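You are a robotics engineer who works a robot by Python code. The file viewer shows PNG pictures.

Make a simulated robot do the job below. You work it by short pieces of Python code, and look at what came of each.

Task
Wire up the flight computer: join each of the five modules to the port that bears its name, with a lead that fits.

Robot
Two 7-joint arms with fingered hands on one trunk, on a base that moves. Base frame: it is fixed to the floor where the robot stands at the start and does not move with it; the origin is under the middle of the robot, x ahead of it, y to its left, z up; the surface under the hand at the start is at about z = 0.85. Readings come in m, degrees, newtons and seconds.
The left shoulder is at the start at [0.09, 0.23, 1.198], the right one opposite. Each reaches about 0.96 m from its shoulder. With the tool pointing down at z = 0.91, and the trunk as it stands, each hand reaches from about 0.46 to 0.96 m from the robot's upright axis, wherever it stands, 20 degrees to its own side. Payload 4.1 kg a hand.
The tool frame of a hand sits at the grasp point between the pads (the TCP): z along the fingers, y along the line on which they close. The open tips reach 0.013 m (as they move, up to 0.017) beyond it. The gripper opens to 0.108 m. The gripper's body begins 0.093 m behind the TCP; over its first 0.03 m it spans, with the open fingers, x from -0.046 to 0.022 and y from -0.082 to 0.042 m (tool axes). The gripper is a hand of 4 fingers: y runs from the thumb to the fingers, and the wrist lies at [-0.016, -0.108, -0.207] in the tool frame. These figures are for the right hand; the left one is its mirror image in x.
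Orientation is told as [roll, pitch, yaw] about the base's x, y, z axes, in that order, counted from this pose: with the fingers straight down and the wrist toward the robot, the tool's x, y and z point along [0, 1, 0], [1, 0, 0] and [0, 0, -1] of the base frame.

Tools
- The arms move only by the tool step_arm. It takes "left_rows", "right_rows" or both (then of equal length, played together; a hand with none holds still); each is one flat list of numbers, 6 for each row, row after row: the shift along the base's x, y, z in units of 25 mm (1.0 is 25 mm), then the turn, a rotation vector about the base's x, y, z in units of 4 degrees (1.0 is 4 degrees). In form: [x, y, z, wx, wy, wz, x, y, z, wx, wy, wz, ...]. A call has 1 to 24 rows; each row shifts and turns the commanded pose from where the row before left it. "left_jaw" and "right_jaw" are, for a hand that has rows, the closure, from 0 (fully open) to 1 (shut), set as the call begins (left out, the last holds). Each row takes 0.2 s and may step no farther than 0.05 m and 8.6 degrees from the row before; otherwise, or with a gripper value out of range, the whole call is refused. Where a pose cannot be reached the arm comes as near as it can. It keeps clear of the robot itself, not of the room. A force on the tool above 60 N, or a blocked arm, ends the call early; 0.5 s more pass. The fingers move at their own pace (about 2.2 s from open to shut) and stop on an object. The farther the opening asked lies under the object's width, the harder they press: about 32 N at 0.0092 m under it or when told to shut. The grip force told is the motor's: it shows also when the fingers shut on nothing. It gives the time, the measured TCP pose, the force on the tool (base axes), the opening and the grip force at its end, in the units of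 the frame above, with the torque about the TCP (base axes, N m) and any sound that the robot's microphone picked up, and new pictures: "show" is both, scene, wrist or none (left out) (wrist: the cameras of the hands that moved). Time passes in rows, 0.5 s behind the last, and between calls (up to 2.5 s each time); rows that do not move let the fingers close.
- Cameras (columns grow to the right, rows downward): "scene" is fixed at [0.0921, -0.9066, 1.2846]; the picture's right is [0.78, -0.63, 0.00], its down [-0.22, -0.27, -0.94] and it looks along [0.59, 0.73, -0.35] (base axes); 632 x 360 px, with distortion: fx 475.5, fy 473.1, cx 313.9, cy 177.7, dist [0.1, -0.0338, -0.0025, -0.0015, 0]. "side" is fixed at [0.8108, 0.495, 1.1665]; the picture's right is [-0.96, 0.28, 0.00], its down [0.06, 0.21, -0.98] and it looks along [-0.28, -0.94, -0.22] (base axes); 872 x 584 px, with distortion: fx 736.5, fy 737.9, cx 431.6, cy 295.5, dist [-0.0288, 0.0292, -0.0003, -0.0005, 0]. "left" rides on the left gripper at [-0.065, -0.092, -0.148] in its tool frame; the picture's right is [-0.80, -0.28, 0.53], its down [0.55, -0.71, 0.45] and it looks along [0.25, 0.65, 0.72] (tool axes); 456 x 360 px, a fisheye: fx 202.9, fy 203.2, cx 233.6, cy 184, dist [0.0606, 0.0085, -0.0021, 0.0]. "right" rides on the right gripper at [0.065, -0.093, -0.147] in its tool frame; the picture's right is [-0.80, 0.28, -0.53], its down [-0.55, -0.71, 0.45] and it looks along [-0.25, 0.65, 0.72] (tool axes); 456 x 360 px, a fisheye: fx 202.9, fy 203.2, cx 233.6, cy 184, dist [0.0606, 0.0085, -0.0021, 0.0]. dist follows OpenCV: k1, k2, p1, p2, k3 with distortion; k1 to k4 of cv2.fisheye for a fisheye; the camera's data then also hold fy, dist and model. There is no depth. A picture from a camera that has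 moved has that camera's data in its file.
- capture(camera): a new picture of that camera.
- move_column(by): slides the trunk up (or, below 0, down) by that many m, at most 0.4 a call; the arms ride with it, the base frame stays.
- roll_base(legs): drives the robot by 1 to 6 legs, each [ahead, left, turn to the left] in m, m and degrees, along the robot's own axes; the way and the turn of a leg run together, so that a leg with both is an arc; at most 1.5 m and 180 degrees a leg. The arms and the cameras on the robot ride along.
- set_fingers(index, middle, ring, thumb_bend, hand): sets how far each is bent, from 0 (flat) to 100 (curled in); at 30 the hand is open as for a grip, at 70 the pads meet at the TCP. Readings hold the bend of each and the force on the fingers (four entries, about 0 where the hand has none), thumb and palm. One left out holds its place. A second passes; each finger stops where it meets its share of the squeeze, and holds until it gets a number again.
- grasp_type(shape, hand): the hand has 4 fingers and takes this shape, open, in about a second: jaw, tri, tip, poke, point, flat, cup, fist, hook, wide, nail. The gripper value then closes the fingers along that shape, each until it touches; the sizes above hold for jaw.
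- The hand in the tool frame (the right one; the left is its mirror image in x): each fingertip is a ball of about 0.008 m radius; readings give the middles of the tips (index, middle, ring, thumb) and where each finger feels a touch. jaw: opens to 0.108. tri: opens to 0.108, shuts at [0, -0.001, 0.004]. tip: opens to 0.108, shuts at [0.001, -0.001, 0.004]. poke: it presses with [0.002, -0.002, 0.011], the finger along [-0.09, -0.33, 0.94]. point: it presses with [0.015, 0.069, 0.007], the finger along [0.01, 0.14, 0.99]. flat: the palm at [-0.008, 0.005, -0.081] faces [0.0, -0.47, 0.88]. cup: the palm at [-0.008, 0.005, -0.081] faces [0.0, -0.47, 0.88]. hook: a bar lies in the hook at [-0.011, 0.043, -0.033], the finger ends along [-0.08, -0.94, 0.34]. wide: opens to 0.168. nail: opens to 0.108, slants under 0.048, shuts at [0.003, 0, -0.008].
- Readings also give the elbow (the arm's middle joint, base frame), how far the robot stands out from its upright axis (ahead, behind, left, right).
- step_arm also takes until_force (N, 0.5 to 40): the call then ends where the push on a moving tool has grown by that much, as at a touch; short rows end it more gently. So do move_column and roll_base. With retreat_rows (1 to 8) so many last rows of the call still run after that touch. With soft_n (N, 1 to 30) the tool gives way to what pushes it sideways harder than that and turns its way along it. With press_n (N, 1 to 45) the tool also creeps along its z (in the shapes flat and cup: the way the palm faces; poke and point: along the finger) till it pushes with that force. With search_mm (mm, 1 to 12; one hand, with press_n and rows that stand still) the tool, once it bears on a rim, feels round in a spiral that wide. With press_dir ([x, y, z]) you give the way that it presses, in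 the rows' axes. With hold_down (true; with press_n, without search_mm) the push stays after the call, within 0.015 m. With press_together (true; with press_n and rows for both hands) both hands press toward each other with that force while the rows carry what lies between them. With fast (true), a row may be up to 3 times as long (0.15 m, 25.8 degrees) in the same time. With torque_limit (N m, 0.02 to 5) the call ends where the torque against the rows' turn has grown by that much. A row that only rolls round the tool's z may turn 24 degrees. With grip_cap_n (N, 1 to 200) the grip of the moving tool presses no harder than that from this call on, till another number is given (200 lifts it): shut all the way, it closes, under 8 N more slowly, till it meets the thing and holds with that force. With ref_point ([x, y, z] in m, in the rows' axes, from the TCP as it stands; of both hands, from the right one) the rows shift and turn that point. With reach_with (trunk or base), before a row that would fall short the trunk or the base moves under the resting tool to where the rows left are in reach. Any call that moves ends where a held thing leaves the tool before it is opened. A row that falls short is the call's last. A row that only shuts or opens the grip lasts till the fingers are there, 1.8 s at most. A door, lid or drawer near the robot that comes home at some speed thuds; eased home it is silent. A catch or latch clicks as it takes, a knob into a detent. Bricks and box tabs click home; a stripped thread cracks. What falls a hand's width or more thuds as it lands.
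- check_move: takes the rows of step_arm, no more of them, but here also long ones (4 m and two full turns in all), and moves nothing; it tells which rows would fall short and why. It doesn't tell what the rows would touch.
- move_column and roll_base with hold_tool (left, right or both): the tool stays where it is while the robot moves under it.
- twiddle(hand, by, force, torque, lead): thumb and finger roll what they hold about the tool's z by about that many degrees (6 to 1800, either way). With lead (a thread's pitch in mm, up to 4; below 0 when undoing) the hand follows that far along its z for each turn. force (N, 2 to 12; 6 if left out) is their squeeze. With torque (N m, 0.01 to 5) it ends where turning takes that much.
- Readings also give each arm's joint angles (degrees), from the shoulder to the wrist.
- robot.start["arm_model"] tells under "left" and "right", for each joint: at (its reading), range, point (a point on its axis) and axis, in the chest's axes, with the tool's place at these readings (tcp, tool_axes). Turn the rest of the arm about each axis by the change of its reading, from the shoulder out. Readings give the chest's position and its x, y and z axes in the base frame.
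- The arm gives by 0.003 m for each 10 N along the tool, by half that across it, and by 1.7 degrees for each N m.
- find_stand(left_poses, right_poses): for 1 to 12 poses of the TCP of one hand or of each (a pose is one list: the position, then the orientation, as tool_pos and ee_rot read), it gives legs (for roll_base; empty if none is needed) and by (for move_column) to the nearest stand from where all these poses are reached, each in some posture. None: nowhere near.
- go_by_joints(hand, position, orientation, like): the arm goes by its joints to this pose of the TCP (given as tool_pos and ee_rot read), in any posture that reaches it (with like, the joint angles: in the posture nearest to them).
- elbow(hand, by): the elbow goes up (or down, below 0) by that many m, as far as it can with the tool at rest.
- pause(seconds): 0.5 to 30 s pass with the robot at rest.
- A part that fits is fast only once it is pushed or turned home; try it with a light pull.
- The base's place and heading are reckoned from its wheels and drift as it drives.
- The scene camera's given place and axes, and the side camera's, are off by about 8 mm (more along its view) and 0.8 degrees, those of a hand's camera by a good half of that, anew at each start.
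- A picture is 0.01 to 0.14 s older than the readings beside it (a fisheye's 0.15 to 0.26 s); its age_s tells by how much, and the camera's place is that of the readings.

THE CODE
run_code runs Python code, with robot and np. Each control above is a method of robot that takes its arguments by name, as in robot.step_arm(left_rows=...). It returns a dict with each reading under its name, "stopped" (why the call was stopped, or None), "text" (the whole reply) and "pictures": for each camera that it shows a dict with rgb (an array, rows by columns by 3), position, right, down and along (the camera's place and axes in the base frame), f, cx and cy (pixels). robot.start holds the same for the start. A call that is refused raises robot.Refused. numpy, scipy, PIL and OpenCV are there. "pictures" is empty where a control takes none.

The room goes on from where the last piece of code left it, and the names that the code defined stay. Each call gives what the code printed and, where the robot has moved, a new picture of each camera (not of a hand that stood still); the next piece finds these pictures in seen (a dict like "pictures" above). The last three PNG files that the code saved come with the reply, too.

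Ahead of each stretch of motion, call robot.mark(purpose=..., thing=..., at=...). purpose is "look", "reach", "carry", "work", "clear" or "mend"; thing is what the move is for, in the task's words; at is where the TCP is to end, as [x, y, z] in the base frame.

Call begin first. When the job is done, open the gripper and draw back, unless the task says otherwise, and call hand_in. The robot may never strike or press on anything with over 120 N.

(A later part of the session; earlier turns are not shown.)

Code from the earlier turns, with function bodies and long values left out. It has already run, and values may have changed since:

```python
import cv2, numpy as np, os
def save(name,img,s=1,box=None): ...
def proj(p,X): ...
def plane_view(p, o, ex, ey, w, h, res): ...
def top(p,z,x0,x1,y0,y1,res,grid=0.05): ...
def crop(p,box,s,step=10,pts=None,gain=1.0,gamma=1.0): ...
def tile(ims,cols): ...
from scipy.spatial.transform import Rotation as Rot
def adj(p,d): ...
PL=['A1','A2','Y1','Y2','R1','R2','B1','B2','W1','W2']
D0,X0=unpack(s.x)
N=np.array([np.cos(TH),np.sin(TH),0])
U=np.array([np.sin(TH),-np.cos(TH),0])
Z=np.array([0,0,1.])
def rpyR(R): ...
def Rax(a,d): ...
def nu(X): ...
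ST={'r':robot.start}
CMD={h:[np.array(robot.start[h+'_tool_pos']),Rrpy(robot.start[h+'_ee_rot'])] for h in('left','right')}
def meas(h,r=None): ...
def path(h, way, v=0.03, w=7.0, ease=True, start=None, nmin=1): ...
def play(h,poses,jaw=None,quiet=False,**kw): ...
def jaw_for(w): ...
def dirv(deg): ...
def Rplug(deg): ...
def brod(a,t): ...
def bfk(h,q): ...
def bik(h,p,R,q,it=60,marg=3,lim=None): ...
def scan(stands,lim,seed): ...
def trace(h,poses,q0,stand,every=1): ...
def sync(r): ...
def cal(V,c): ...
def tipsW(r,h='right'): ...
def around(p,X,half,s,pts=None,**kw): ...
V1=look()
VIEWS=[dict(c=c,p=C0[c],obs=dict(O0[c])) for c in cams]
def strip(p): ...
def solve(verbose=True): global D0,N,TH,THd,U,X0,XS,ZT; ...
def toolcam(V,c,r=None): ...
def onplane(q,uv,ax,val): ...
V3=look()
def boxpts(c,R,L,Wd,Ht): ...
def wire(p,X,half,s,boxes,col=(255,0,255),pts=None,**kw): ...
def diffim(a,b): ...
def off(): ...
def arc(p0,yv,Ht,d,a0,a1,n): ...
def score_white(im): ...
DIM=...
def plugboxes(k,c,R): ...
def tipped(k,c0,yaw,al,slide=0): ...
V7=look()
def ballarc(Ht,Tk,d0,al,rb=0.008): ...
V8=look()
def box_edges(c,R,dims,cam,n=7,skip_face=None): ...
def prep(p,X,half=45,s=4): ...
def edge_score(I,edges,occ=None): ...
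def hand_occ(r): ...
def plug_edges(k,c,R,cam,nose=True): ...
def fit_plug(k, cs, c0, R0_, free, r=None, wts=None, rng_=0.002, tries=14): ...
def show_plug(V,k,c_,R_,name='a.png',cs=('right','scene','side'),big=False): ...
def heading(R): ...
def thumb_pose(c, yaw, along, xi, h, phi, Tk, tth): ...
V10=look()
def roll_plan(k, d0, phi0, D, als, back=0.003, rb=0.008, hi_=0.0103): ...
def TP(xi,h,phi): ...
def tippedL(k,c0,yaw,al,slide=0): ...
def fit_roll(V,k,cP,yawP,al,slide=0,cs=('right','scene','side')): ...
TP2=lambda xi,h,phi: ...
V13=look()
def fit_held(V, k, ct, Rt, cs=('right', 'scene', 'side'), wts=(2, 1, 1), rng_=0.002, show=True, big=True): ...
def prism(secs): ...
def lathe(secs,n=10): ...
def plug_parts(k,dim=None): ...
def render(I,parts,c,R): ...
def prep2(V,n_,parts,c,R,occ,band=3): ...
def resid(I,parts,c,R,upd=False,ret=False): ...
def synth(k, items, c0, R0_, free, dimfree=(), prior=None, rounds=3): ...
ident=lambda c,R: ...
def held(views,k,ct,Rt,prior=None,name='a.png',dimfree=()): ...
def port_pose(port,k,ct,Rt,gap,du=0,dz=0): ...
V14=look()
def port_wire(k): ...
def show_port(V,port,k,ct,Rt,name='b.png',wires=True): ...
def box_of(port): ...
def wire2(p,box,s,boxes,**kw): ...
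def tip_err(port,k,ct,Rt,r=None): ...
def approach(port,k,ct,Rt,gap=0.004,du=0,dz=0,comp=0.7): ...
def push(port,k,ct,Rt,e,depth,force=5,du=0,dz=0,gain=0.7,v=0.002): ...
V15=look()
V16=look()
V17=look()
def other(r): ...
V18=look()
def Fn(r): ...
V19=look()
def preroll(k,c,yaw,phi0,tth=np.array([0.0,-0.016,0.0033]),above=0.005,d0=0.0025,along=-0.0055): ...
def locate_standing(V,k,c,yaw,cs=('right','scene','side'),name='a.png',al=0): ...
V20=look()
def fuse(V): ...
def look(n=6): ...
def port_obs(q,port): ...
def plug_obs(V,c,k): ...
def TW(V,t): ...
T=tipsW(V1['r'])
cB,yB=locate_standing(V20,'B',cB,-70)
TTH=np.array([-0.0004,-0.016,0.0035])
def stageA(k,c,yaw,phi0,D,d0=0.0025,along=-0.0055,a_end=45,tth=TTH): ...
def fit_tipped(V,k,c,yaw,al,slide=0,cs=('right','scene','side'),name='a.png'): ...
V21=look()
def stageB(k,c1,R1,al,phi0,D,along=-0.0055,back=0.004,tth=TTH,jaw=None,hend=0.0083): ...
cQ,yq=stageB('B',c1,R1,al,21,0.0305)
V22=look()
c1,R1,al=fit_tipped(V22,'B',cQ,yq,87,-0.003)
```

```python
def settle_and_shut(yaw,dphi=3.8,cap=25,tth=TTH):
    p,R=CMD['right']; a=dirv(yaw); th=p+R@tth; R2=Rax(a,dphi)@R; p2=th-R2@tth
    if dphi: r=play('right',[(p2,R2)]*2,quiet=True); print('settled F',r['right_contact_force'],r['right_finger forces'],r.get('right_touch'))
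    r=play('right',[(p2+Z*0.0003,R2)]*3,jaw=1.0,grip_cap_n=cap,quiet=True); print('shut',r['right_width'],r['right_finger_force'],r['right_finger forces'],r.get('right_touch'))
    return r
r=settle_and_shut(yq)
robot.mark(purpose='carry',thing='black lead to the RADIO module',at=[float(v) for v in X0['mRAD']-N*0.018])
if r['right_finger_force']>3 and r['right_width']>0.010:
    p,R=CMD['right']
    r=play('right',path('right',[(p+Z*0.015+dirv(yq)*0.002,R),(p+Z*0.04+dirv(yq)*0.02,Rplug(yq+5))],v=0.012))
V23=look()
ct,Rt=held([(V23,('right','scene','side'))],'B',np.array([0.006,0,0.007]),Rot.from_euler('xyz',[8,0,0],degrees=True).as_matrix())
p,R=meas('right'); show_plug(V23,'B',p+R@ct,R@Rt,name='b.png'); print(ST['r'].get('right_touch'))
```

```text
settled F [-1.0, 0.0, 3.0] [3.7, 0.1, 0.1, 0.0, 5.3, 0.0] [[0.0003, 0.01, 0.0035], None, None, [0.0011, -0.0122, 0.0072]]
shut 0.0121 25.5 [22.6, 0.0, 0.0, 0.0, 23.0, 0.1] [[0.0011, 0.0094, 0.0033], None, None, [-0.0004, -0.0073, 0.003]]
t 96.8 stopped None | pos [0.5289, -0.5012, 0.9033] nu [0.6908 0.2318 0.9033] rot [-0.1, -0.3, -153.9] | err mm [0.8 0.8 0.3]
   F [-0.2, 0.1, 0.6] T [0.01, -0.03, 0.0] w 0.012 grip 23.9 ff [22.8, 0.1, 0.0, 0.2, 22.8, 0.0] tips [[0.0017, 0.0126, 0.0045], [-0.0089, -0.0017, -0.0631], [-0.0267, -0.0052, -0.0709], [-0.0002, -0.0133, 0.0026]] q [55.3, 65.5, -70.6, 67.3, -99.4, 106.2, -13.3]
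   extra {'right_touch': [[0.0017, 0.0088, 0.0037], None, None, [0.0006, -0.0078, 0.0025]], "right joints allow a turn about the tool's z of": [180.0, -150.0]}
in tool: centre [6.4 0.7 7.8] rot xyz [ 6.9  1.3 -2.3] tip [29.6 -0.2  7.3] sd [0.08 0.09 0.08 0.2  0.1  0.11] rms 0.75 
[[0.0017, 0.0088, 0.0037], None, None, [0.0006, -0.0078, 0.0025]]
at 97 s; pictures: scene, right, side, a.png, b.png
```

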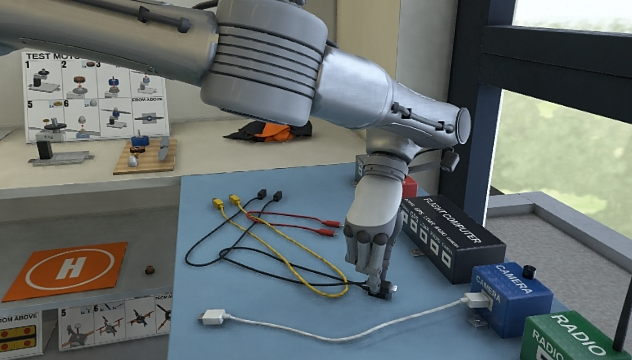

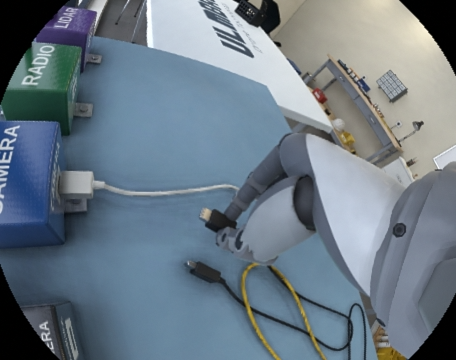

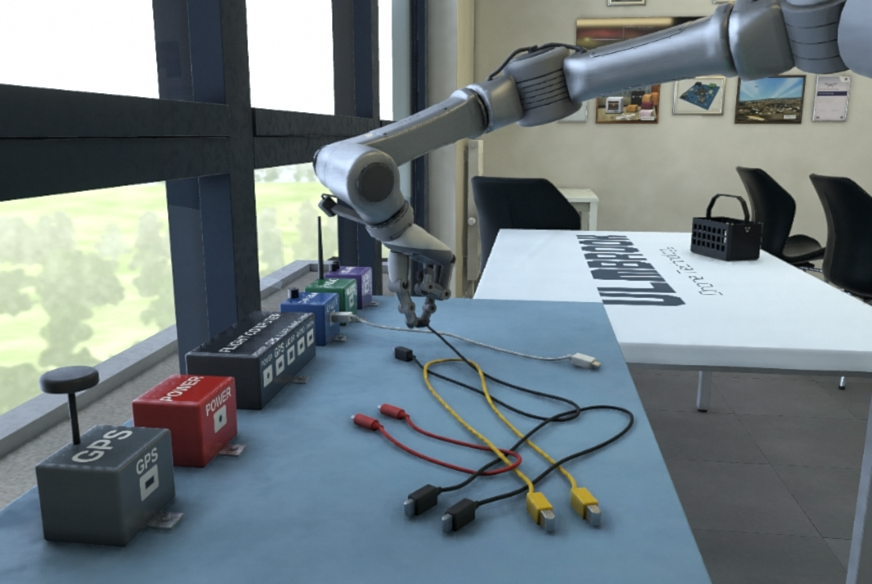

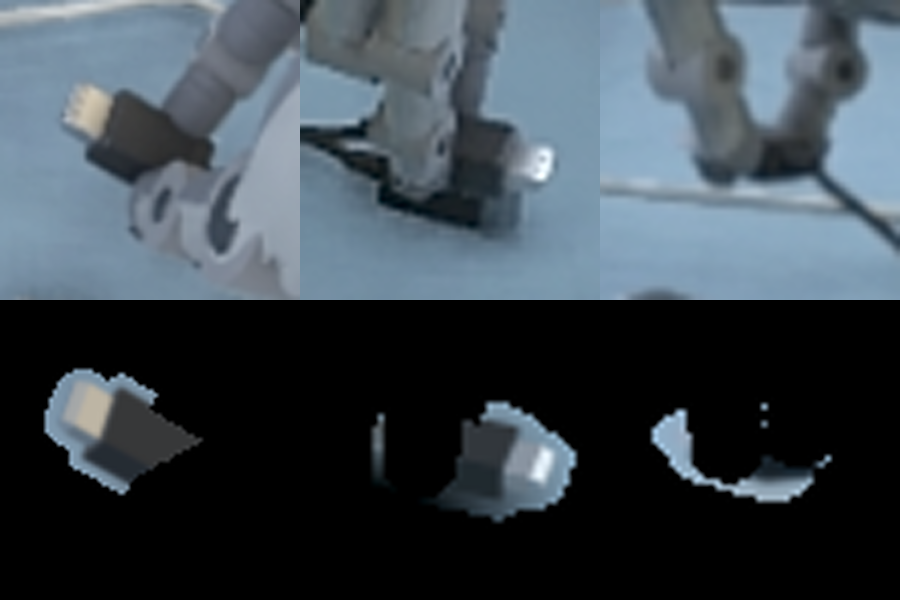

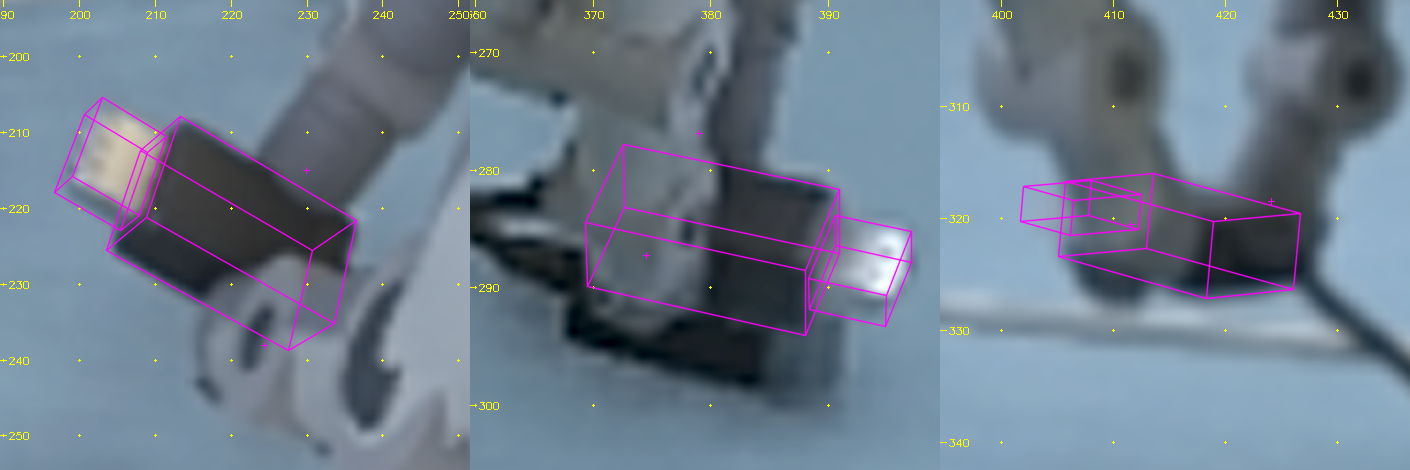

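```python
e1=port_pose('mRAD','B',ct,Rt,0.012); print(e1[0],rpyR(e1[1]))
m1=(np.array([0.532,-0.62,0.918]),Rplug(-42))
r=play('right',path('right',[(np.array([0.533,-0.54,0.918]),Rplug(-56)),m1],v=0.025))
V24=look(); print(ST['r'].get('right_touch'))
ct2,Rt2=held([(V24,('right','scene','side'))],'B',ct,Rt)
p,R=meas('right'); show_plug(V24,'B',p+R@ct2,R@Rt2,name='b.png')
```

```text
[ 0.5483 -0.702   0.8927] [  -0.9778   -6.9718 -117.2192]
t 98.8 stopped None | pos [0.5321, -0.6192, 0.9175] nu [0.7434 0.3374 0.9175] rot [-0.2, 0.1, -132.0] | err mm [ 0.1  0.8 -0.5]
   F [0.1, 0.6, 0.5] T [0.01, -0.05, -0.05] w 0.012 grip 24.4 ff [22.9, 0.0, 0.0, 0.0, 22.9, 0.0] tips [[0.0017, 0.0126, 0.0045], [-0.0089, -0.0017, -0.0631], [-0.0267, -0.0052, -0.0709], [-0.0002, -0.0133, 0.0026]] q [55.9, 73.6, -73.9, 65.0, -109.1, 95.9, -42.8]
   extra {'right_touch': [[0.0027, 0.0092, 0.0044], None, None, [0.0005, -0.0079, 0.0031]], "right joints allow a turn about the tool's z of": [230.0, -110.0]}
[[0.0027, 0.0092, 0.0044], None, None, [0.0005, -0.0079, 0.0031]]
in tool: centre [6.  0.1 6.9] rot xyz [ 4.7 -0.6 -0.4] tip [29.2 -0.1  7.1] sd [0.07 0.07 0.08 0.24 0.1  0.1 ] rms 0.72
at 99 s; pictures: scene, right, side, a.png, b.png
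```

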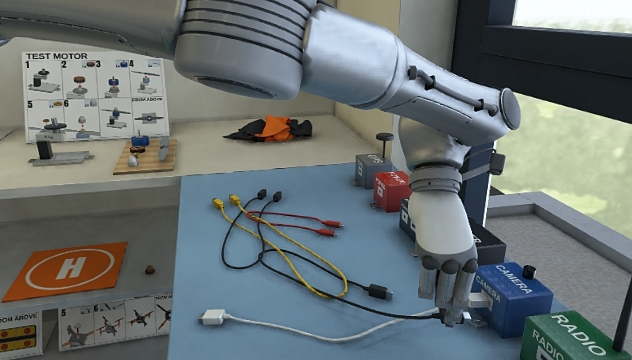

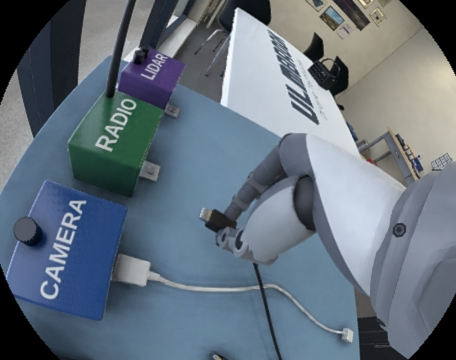

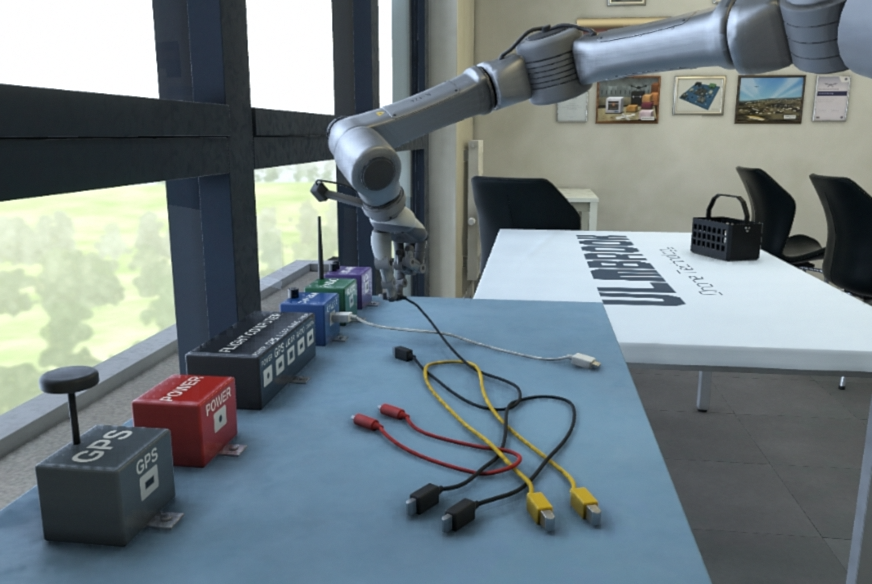

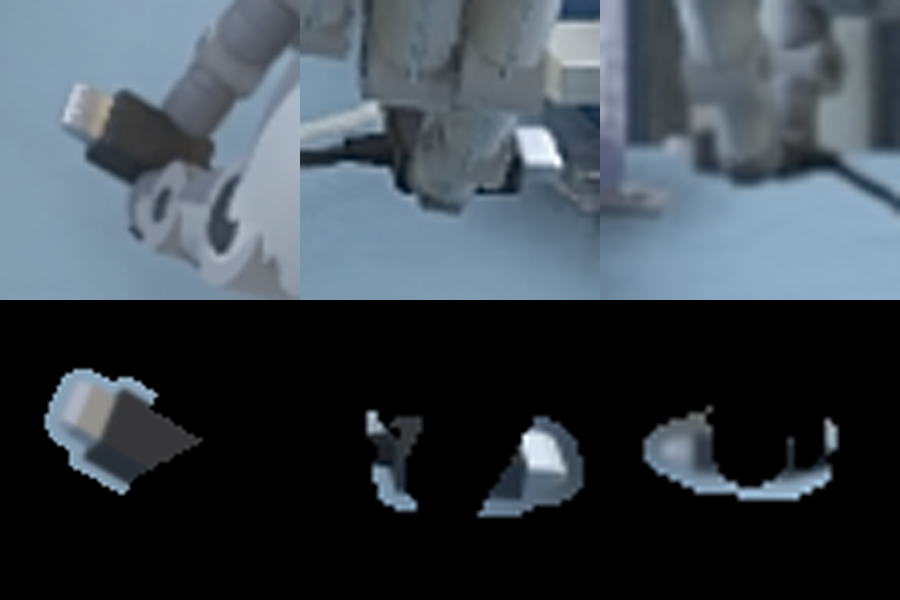

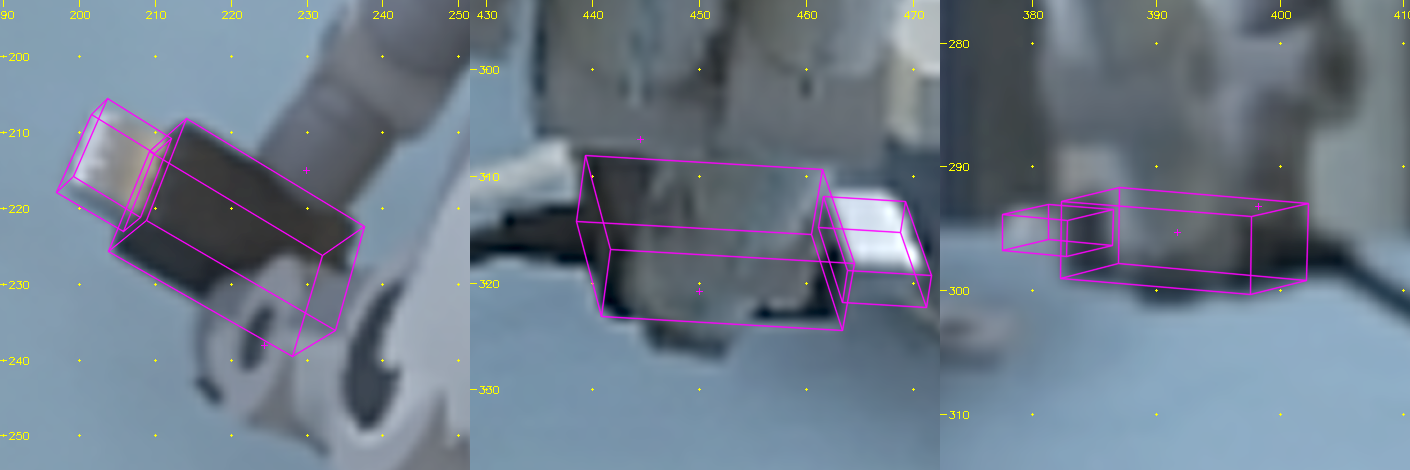

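```python
ct,Rt=held([(V24,('right','scene','side')),(V23,('right','scene','side'))],'B',ct2,Rt2)
e1=port_pose('mRAD','B',ct,Rt,0.007,dz=0.001); e0=port_pose('mRAD','B',ct,Rt,0.025,du=-0.012,dz=0.010)
r=play('right',path('right',[e0,e1],v=0.02)+[e1])
V25=look()
def check_box(V,port,name='c.png'):
    q=cal(V,'right'); b=box_of(port); res_=0.00025
    o=X0[port]+N*0.04-U*0.06; o[2]=ZT+0.064
    im=plane_view(q,o,U,-N,0.12,0.07,res_).copy()
    for u_ in ([-0.04,0,0.04] if port[0]=='m' else [-0.042,-0.021,0,0.021,0.042]+[(X0['fLID']-X0[port])@U+s_*0.11 for s_ in(-1,1)]):
        x=int(round((u_+0.06)/res_)); cv2.line(im,(x,0),(x,30),(255,0,255),1); cv2.line(im,(x,150),(x,175),(255,0,255),1)
    for x in range(0,480,40): cv2.line(im,(x,160),(x+8,160),(255,0,255),1)
    save(name,im,2.5)
show_port(V25,'mRAD','B',ct,Rt); check_box(V25,'mRAD')
_=held([(V25,('right',))],'B',ct,Rt,prior=[0.7,0.7,3,1,1,0.7])
```

```text
in tool: centre [6.  0.1 7. ] rot xyz [ 4.7 -0.5 -0.5] tip [29.2 -0.1  7.2] sd [0.05 0.05 0.06 0.18 0.07 0.07] rms 0.75 
t 101.4 stopped None | pos [0.5532, -0.7058, 0.8915] nu [0.799  0.4071 0.8915] rot [0.6, -4.7, -115.4] | err mm [ 0.7 -0.6 -1.4]
   F [-0.3, 0.1, 0.3] T [0.0, 0.02, -0.03] w 0.012 grip 25.2 ff [22.8, 0.1, 0.0, 0.0, 23.1, 0.1] tips [[0.0017, 0.0126, 0.0045], [-0.0089, -0.0017, -0.0631], [-0.0267, -0.0052, -0.0709], [-0.0002, -0.0133, 0.0026]] q [55.0, 71.5, -77.0, 53.9, -118.5, 82.6, -62.2]
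   extra {'right_touch': [[0.002, 0.009, 0.0046], None, None, [0.0008, -0.0078, 0.0028]], "right joints allow a turn about the tool's z of": [40.0, -80.0]}
tip minus port (n,u,z) mm [-6.1  0.5 -0.3] plug angles in port frame [0.1 0.  0. ]
in tool: centre [5.7 0.4 7.3] rot xyz [ 7.6 -4.3  0.1] tip [28.9  0.4  9. ] sd [0.2  0.38 0.64 0.51 0.42 0.22] rms 0.64
at 101 s; pictures: scene, right, side, b.png, c.png, a.png
```

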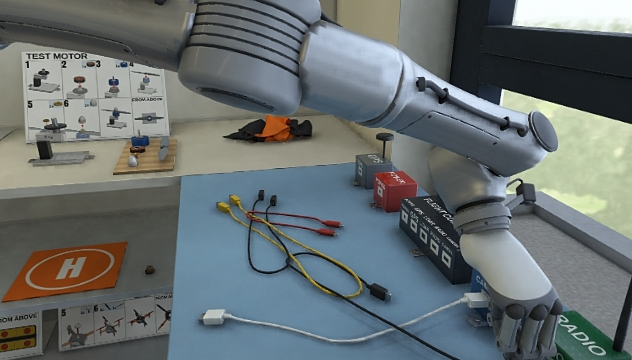

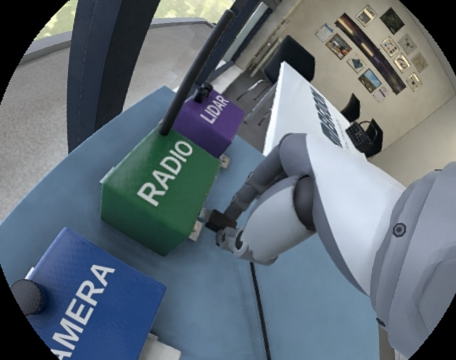

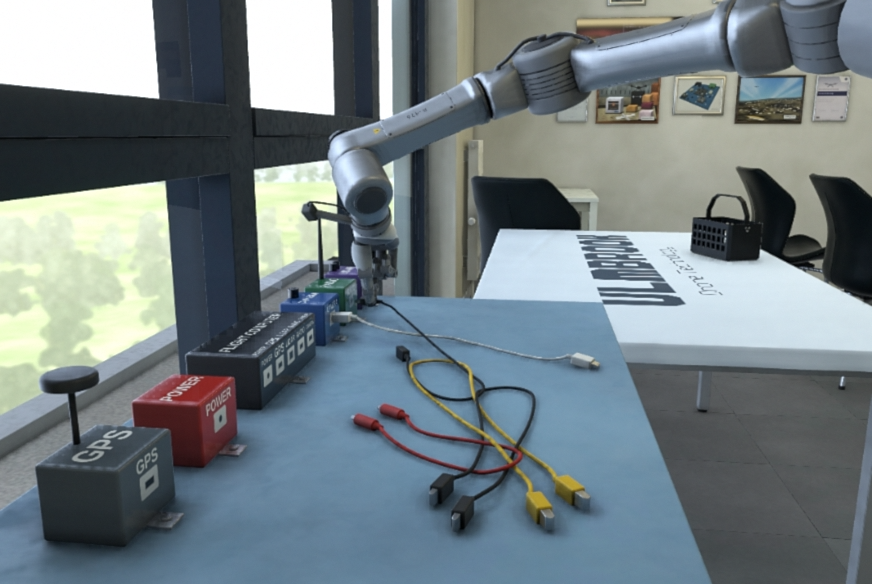

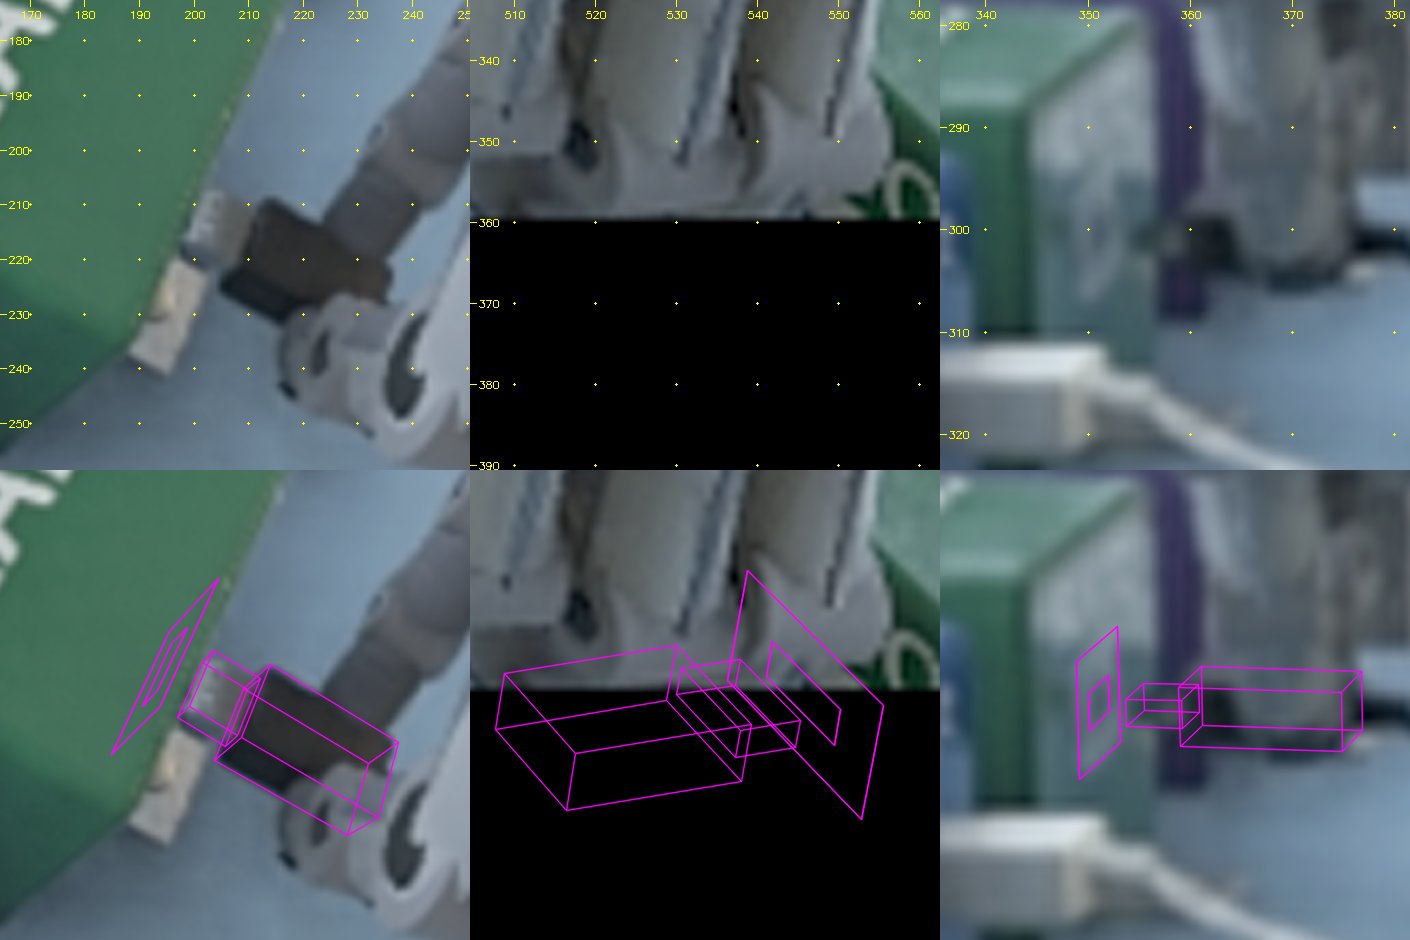

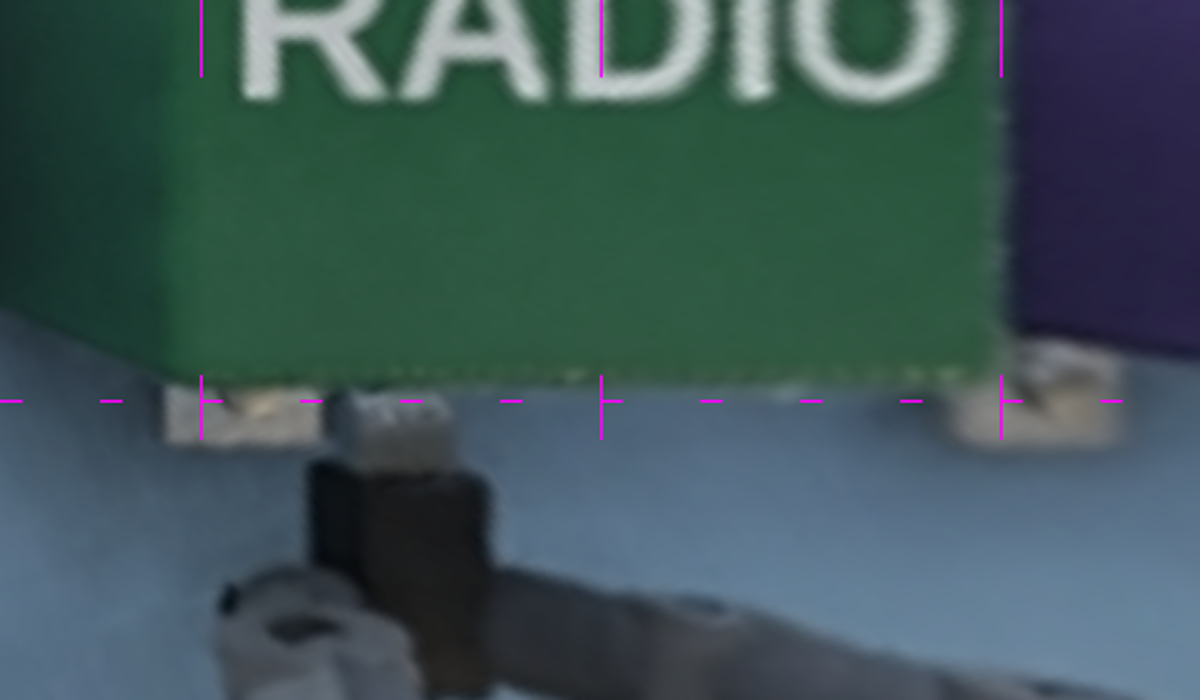

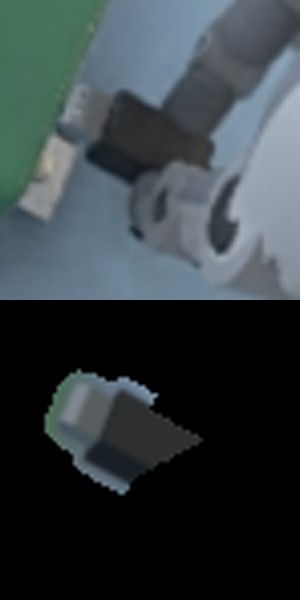

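```python
cw,Rw=held([(V13,('right','scene','side')),(V14,('right','side'))],'W',np.array([0.0056,0.0012,0.007]),Rot.from_euler('xyz',[4,-4,0],degrees=True).as_matrix())
for V in (V14,V15,V16,V17,V18,V19):
    p,R=meas('right',V['r']); print(np.round(tip_err('mCAM','W',cw,Rw,V['r'])*1000,1),'centre',np.round(nu(p+R@cw-X0['mCAM'])*1000,1),np.round(Rot.from_matrix(np.array([N,U,-Z])@R@Rw).as_euler('xyz',degrees=True),1))
Rp=np.array([N,U,-Z]).T
c1,R1,dim,inf=synth('W',[(V,n_,1,ident) for V,n_ in((V20,'scene'),(V20,'side'),(V23,'right'),(V24,'right'),(V22,'right'))],X0['mCAM']-N*0.014,Rp,[('t',N),('t',U),('t',Z),('r',N),('r',U),('r',Z)])
print('seated white plug centre minus port',np.round(nu(c1-X0['mCAM'])*1000,1),np.round(Rot.from_matrix(Rp.T@R1).as_euler('xyz',degrees=True),1)); save('a.png',inf['img'])
```

```text
in tool: centre [5.8 0.4 7.2] rot xyz [ 3.  -4.   0.1] tip [27.5  0.5  8.8] sd [0.06 0.1  0.1  0.14 0.12 0.11] rms 0.80 
[-11.   -0.9  -2.2] centre [-32.7  -1.8  -2.3] [1.  0.5 2.6]
[-0.1 -3.3 -0.5] centre [-21.8  -3.4  -0.5] [-1.1 -0.1  0.2]
[ 2.1 -1.1  0.9] centre [-19.6  -1.2   1. ] [-1.1 -0.1  0.1]
[ 7.3 -1.3  0.8] centre [-14.4  -2.    2. ] [-1.5 -3.1  1.9]
[ 8.3 -1.1  1.1] centre [-13.4  -1.8   2.4] [-1.5 -3.4  1.8]
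[ 7.2 -0.3  0.4] centre [-14.5  -1.    1.5] [-1.4 -2.9  1.8]
seated white plug centre minus port [-15.5  -0.9   0.6] [-0.   1.   2.7]
at 101 s; pictures: a.png
```

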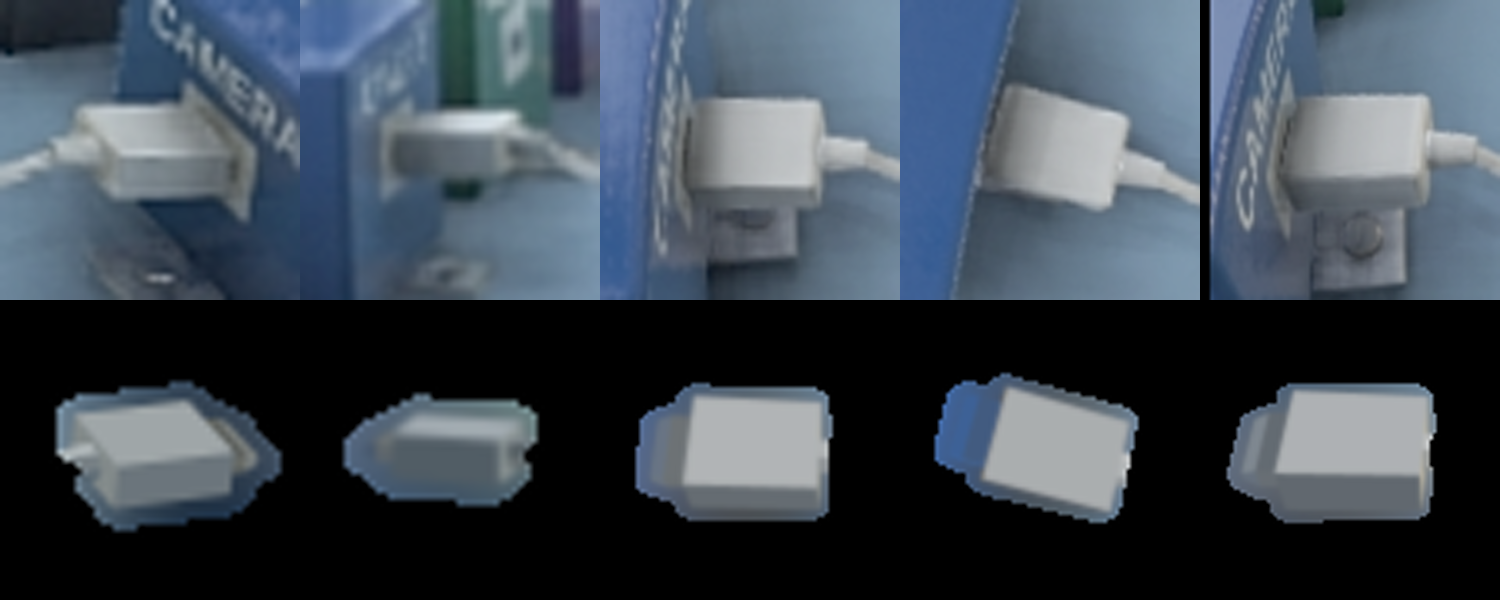

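```python
robot.mark(purpose='work',thing='black lead into the RADIO module',at=[float(v) for v in port_pose('mRAD','B',ct,Rt,-0.009)[0]])
e=tip_err('mRAD','B',ct,Rt)
e=push('mRAD','B',ct,Rt,e,0.013,force=8,du=-0.0003,dz=0.0003,gain=1.0,v=0.0025); print(other(ST['r']))
V26=look(); show_port(V26,'mRAD','B',ct,Rt)
```

```text
t 103.8 stopped stopped in row 9 (right hand): the force on the tool changed by as much as was asked; the commanded pose now lies on the row's line, as far along as the tool got | pos [0.5636, -0.7104, 0.8921] nu [0.8104 0.4069 0.8921] rot [0.6, -4.7, -115.4] | err mm [0. 0. 0.]
   F [-1.6, 0.1, -0.5] T [-0.01, 0.02, -0.04] w 0.0121 grip 25.0 ff [22.8, 0.0, 0.1, 0.0, 23.2, 0.0] tips [[0.0009, 0.0132, 0.0039], [-0.0089, -0.0017, -0.0631], [-0.0267, -0.0052, -0.0709], [-0.0002, -0.0133, 0.0026]] q [55.8, 69.8, -76.9, 50.0, -118.6, 82.2, -64.2]
   extra {'right_touch': [[0.0018, 0.0082, 0.0039], None, None, [0.0004, -0.0086, 0.003]], "right joints allow a turn about the tool's z of": [30.0, -80.0], 'stopped in row 9 (right hand)': "the force on the tool changed by as much as was asked; the commanded pose now lies on the row's line, as far along as the tool got"}
push: tip-port [5.3 0.  0.2] F nuz [-1.5  0.6 -0.5]
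["stopped in row 9 (right hand): the force on the tool changed by as much as was asked; the commanded pose now lies on the row's line, as far along as the tool got"]
tip minus port (n,u,z) mm [ 5.1 -0.1  0.7] plug angles in port frame [ 0.1  0.  -0. ]
at 104 s; pictures: scene, right, side, b.png
```

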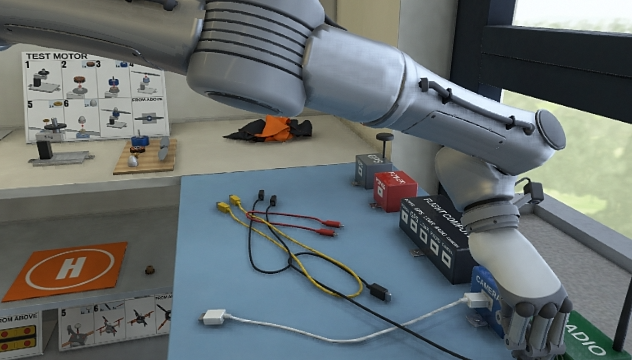

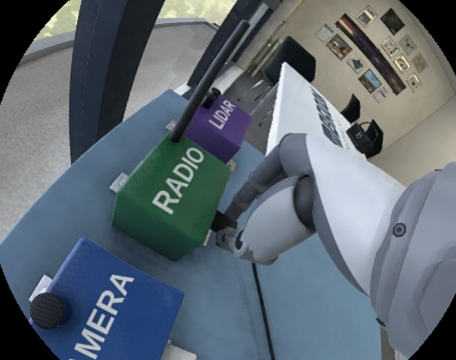

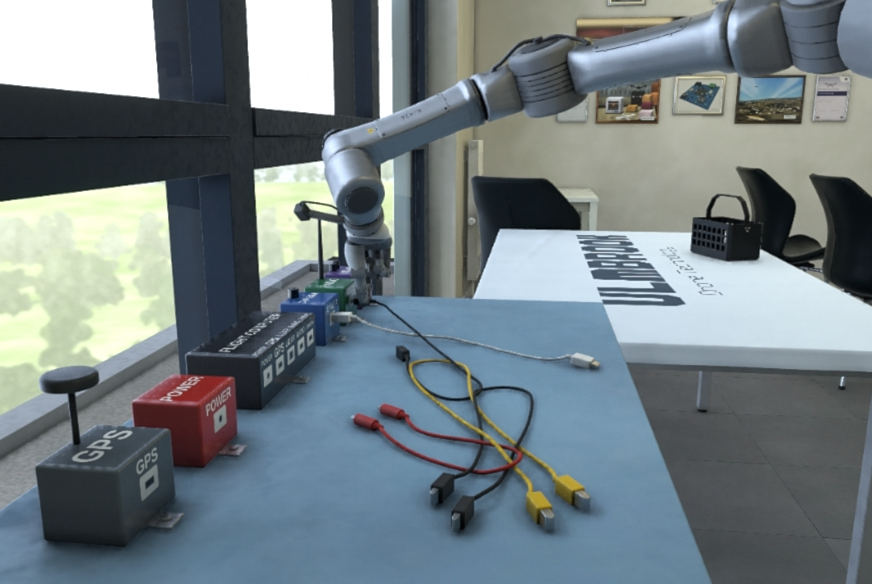

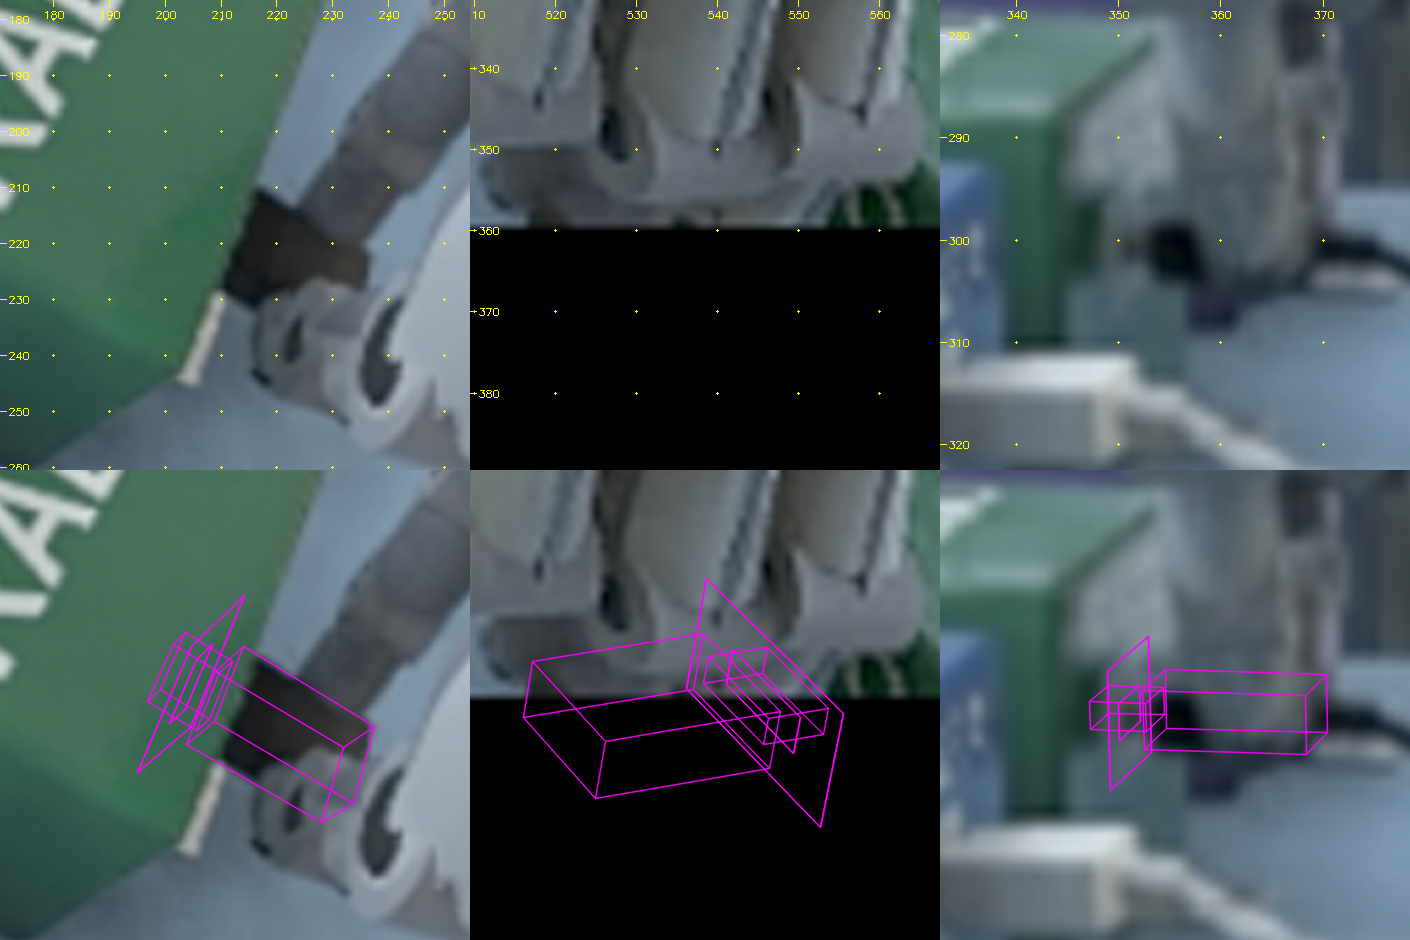

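```python
def press_home(port,k,ct,Rt,force=16,extra=0.008):
    e=tip_err(port,k,ct,Rt); p,R=CMD['right']
    r=play('right',path('right',[(p+N*(DIM[k][3]-e[0]+extra),R)],v=0.0015,ease=False),until_force=force,quiet=True)
    print('home: tip-port',np.round(tip_err(port,k,ct,Rt)*1000,1),'F',Fn(r),r['right_wrist_torque'],r['right_ee_rot'],r['right_width'],[l[:30] for l in other(r)]); return r
r=press_home('mRAD','B',ct,Rt)
V27=look(); show_port(V27,'mRAD','B',ct,Rt)
```

```text
home: tip-port [10.2  0.5  0.1] F [-7.8 -1.8 -0.5] [0.05, 0.02, -0.05] [0.5, -4.6, -115.5] 0.0115 ['heard: snap', 'stopped in row 9 (right hand):']
tip minus port (n,u,z) mm [10.7  0.5  0.2] plug angles in port frame [ 0.1 -0.2  0.1]
at 106 s; pictures: scene, right, side, b.png
```

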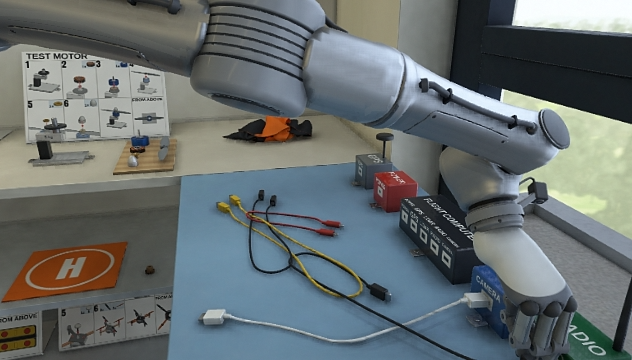

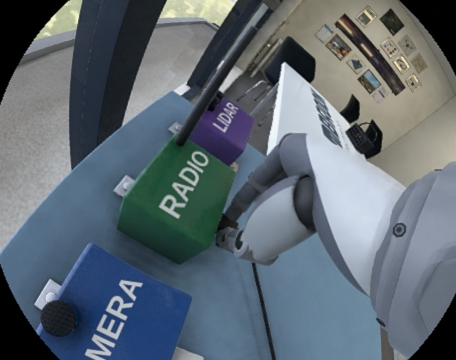

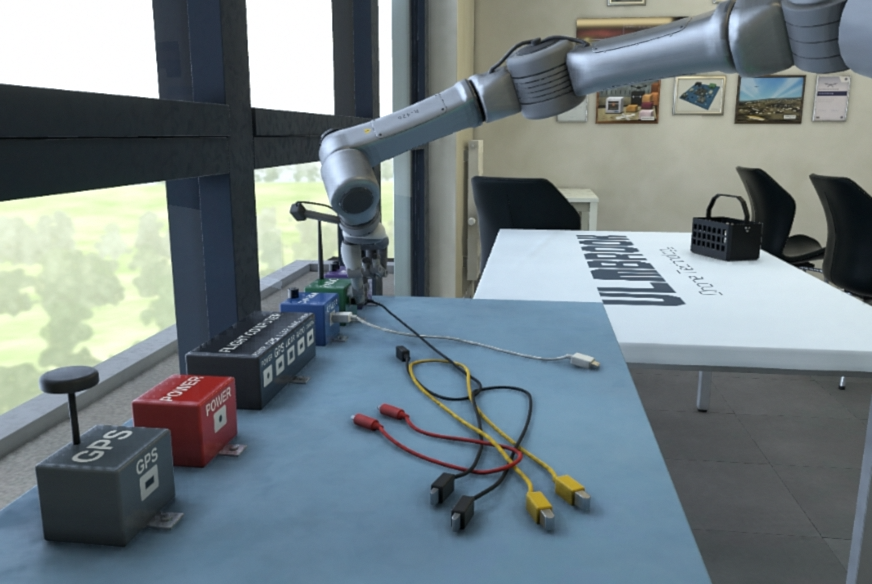

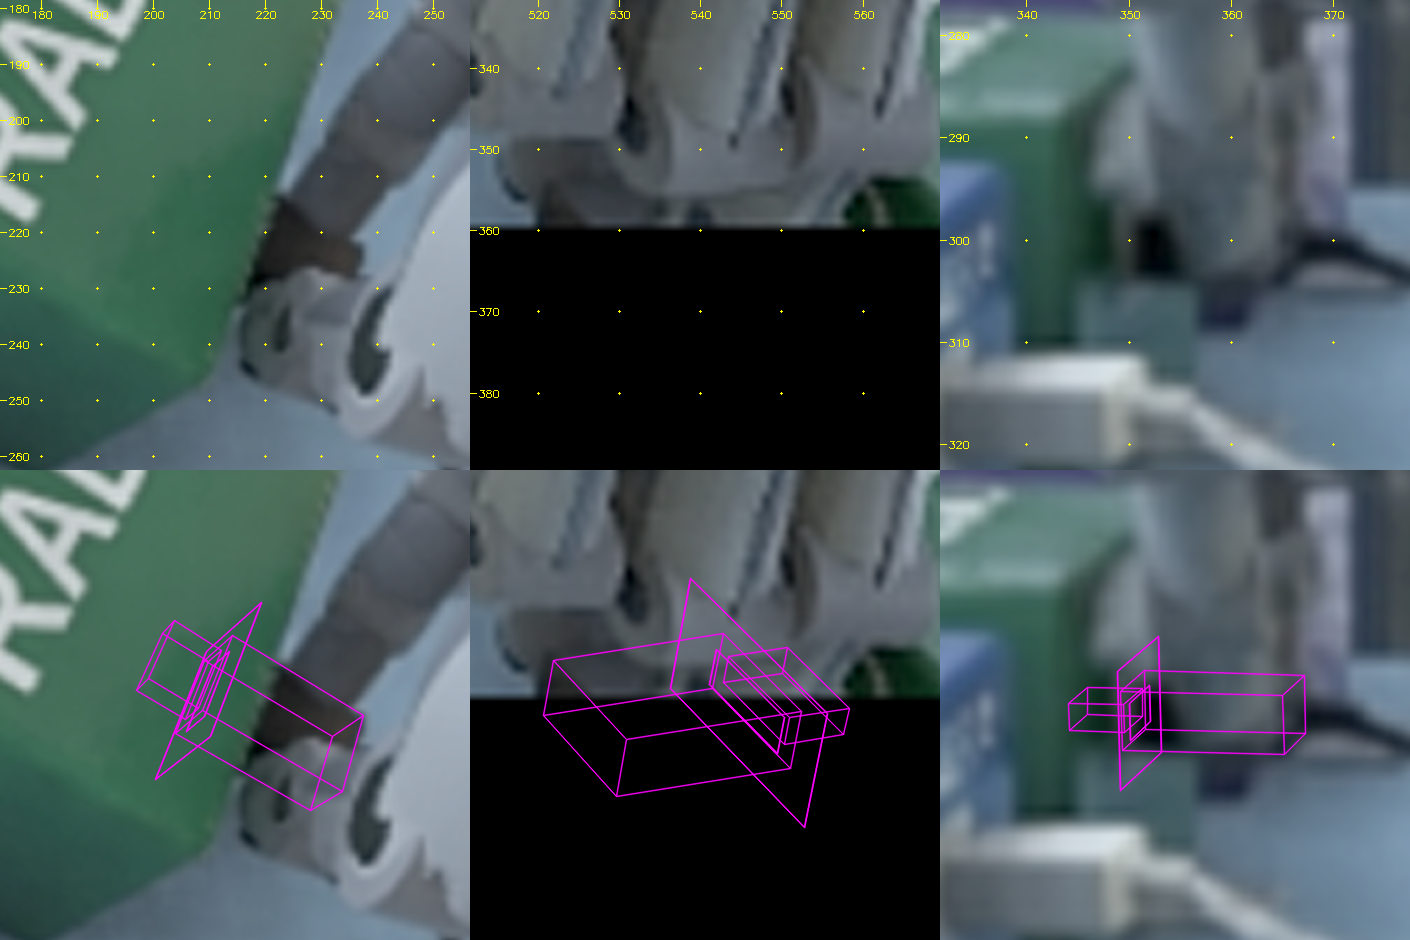

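```python
def pull_test(port,k,ct,Rt,force=3):
    p,R=CMD['right']; f0=-Fn(ST['r'])[0]
    r=play('right',path('right',[(p-N*0.007,R)],v=0.001,ease=False),until_force=float(max(2,min(12,f0+force))),quiet=True)
    print('pull: tip-port',np.round(tip_err(port,k,ct,Rt)*1000,1),'F',Fn(r),[l[:30] for l in other(r)]); return r
r=pull_test('mRAD','B',ct,Rt)
V28=look()
save('a.png',tile([crop(V28['scene'],(335,255,405,320),10,gamma=0.7),crop(V28['side'],(380,330,450,395),10,gamma=0.7)],2))
save('b.png',top(cal(V28,'scene'),ZT+0.008,0.40,0.75,-0.60,0.05,0.0005,grid=0.02))
save('c.png',crop(V28['side'],(340,330,620,545),5,step=0,gamma=0.8))
```

```text
pull: tip-port [ 9.2 -1.7  0.7] F [ 8.5 -0.1 -2.6] []
at 108 s; pictures: scene, side, a.png, b.png, c.png
```

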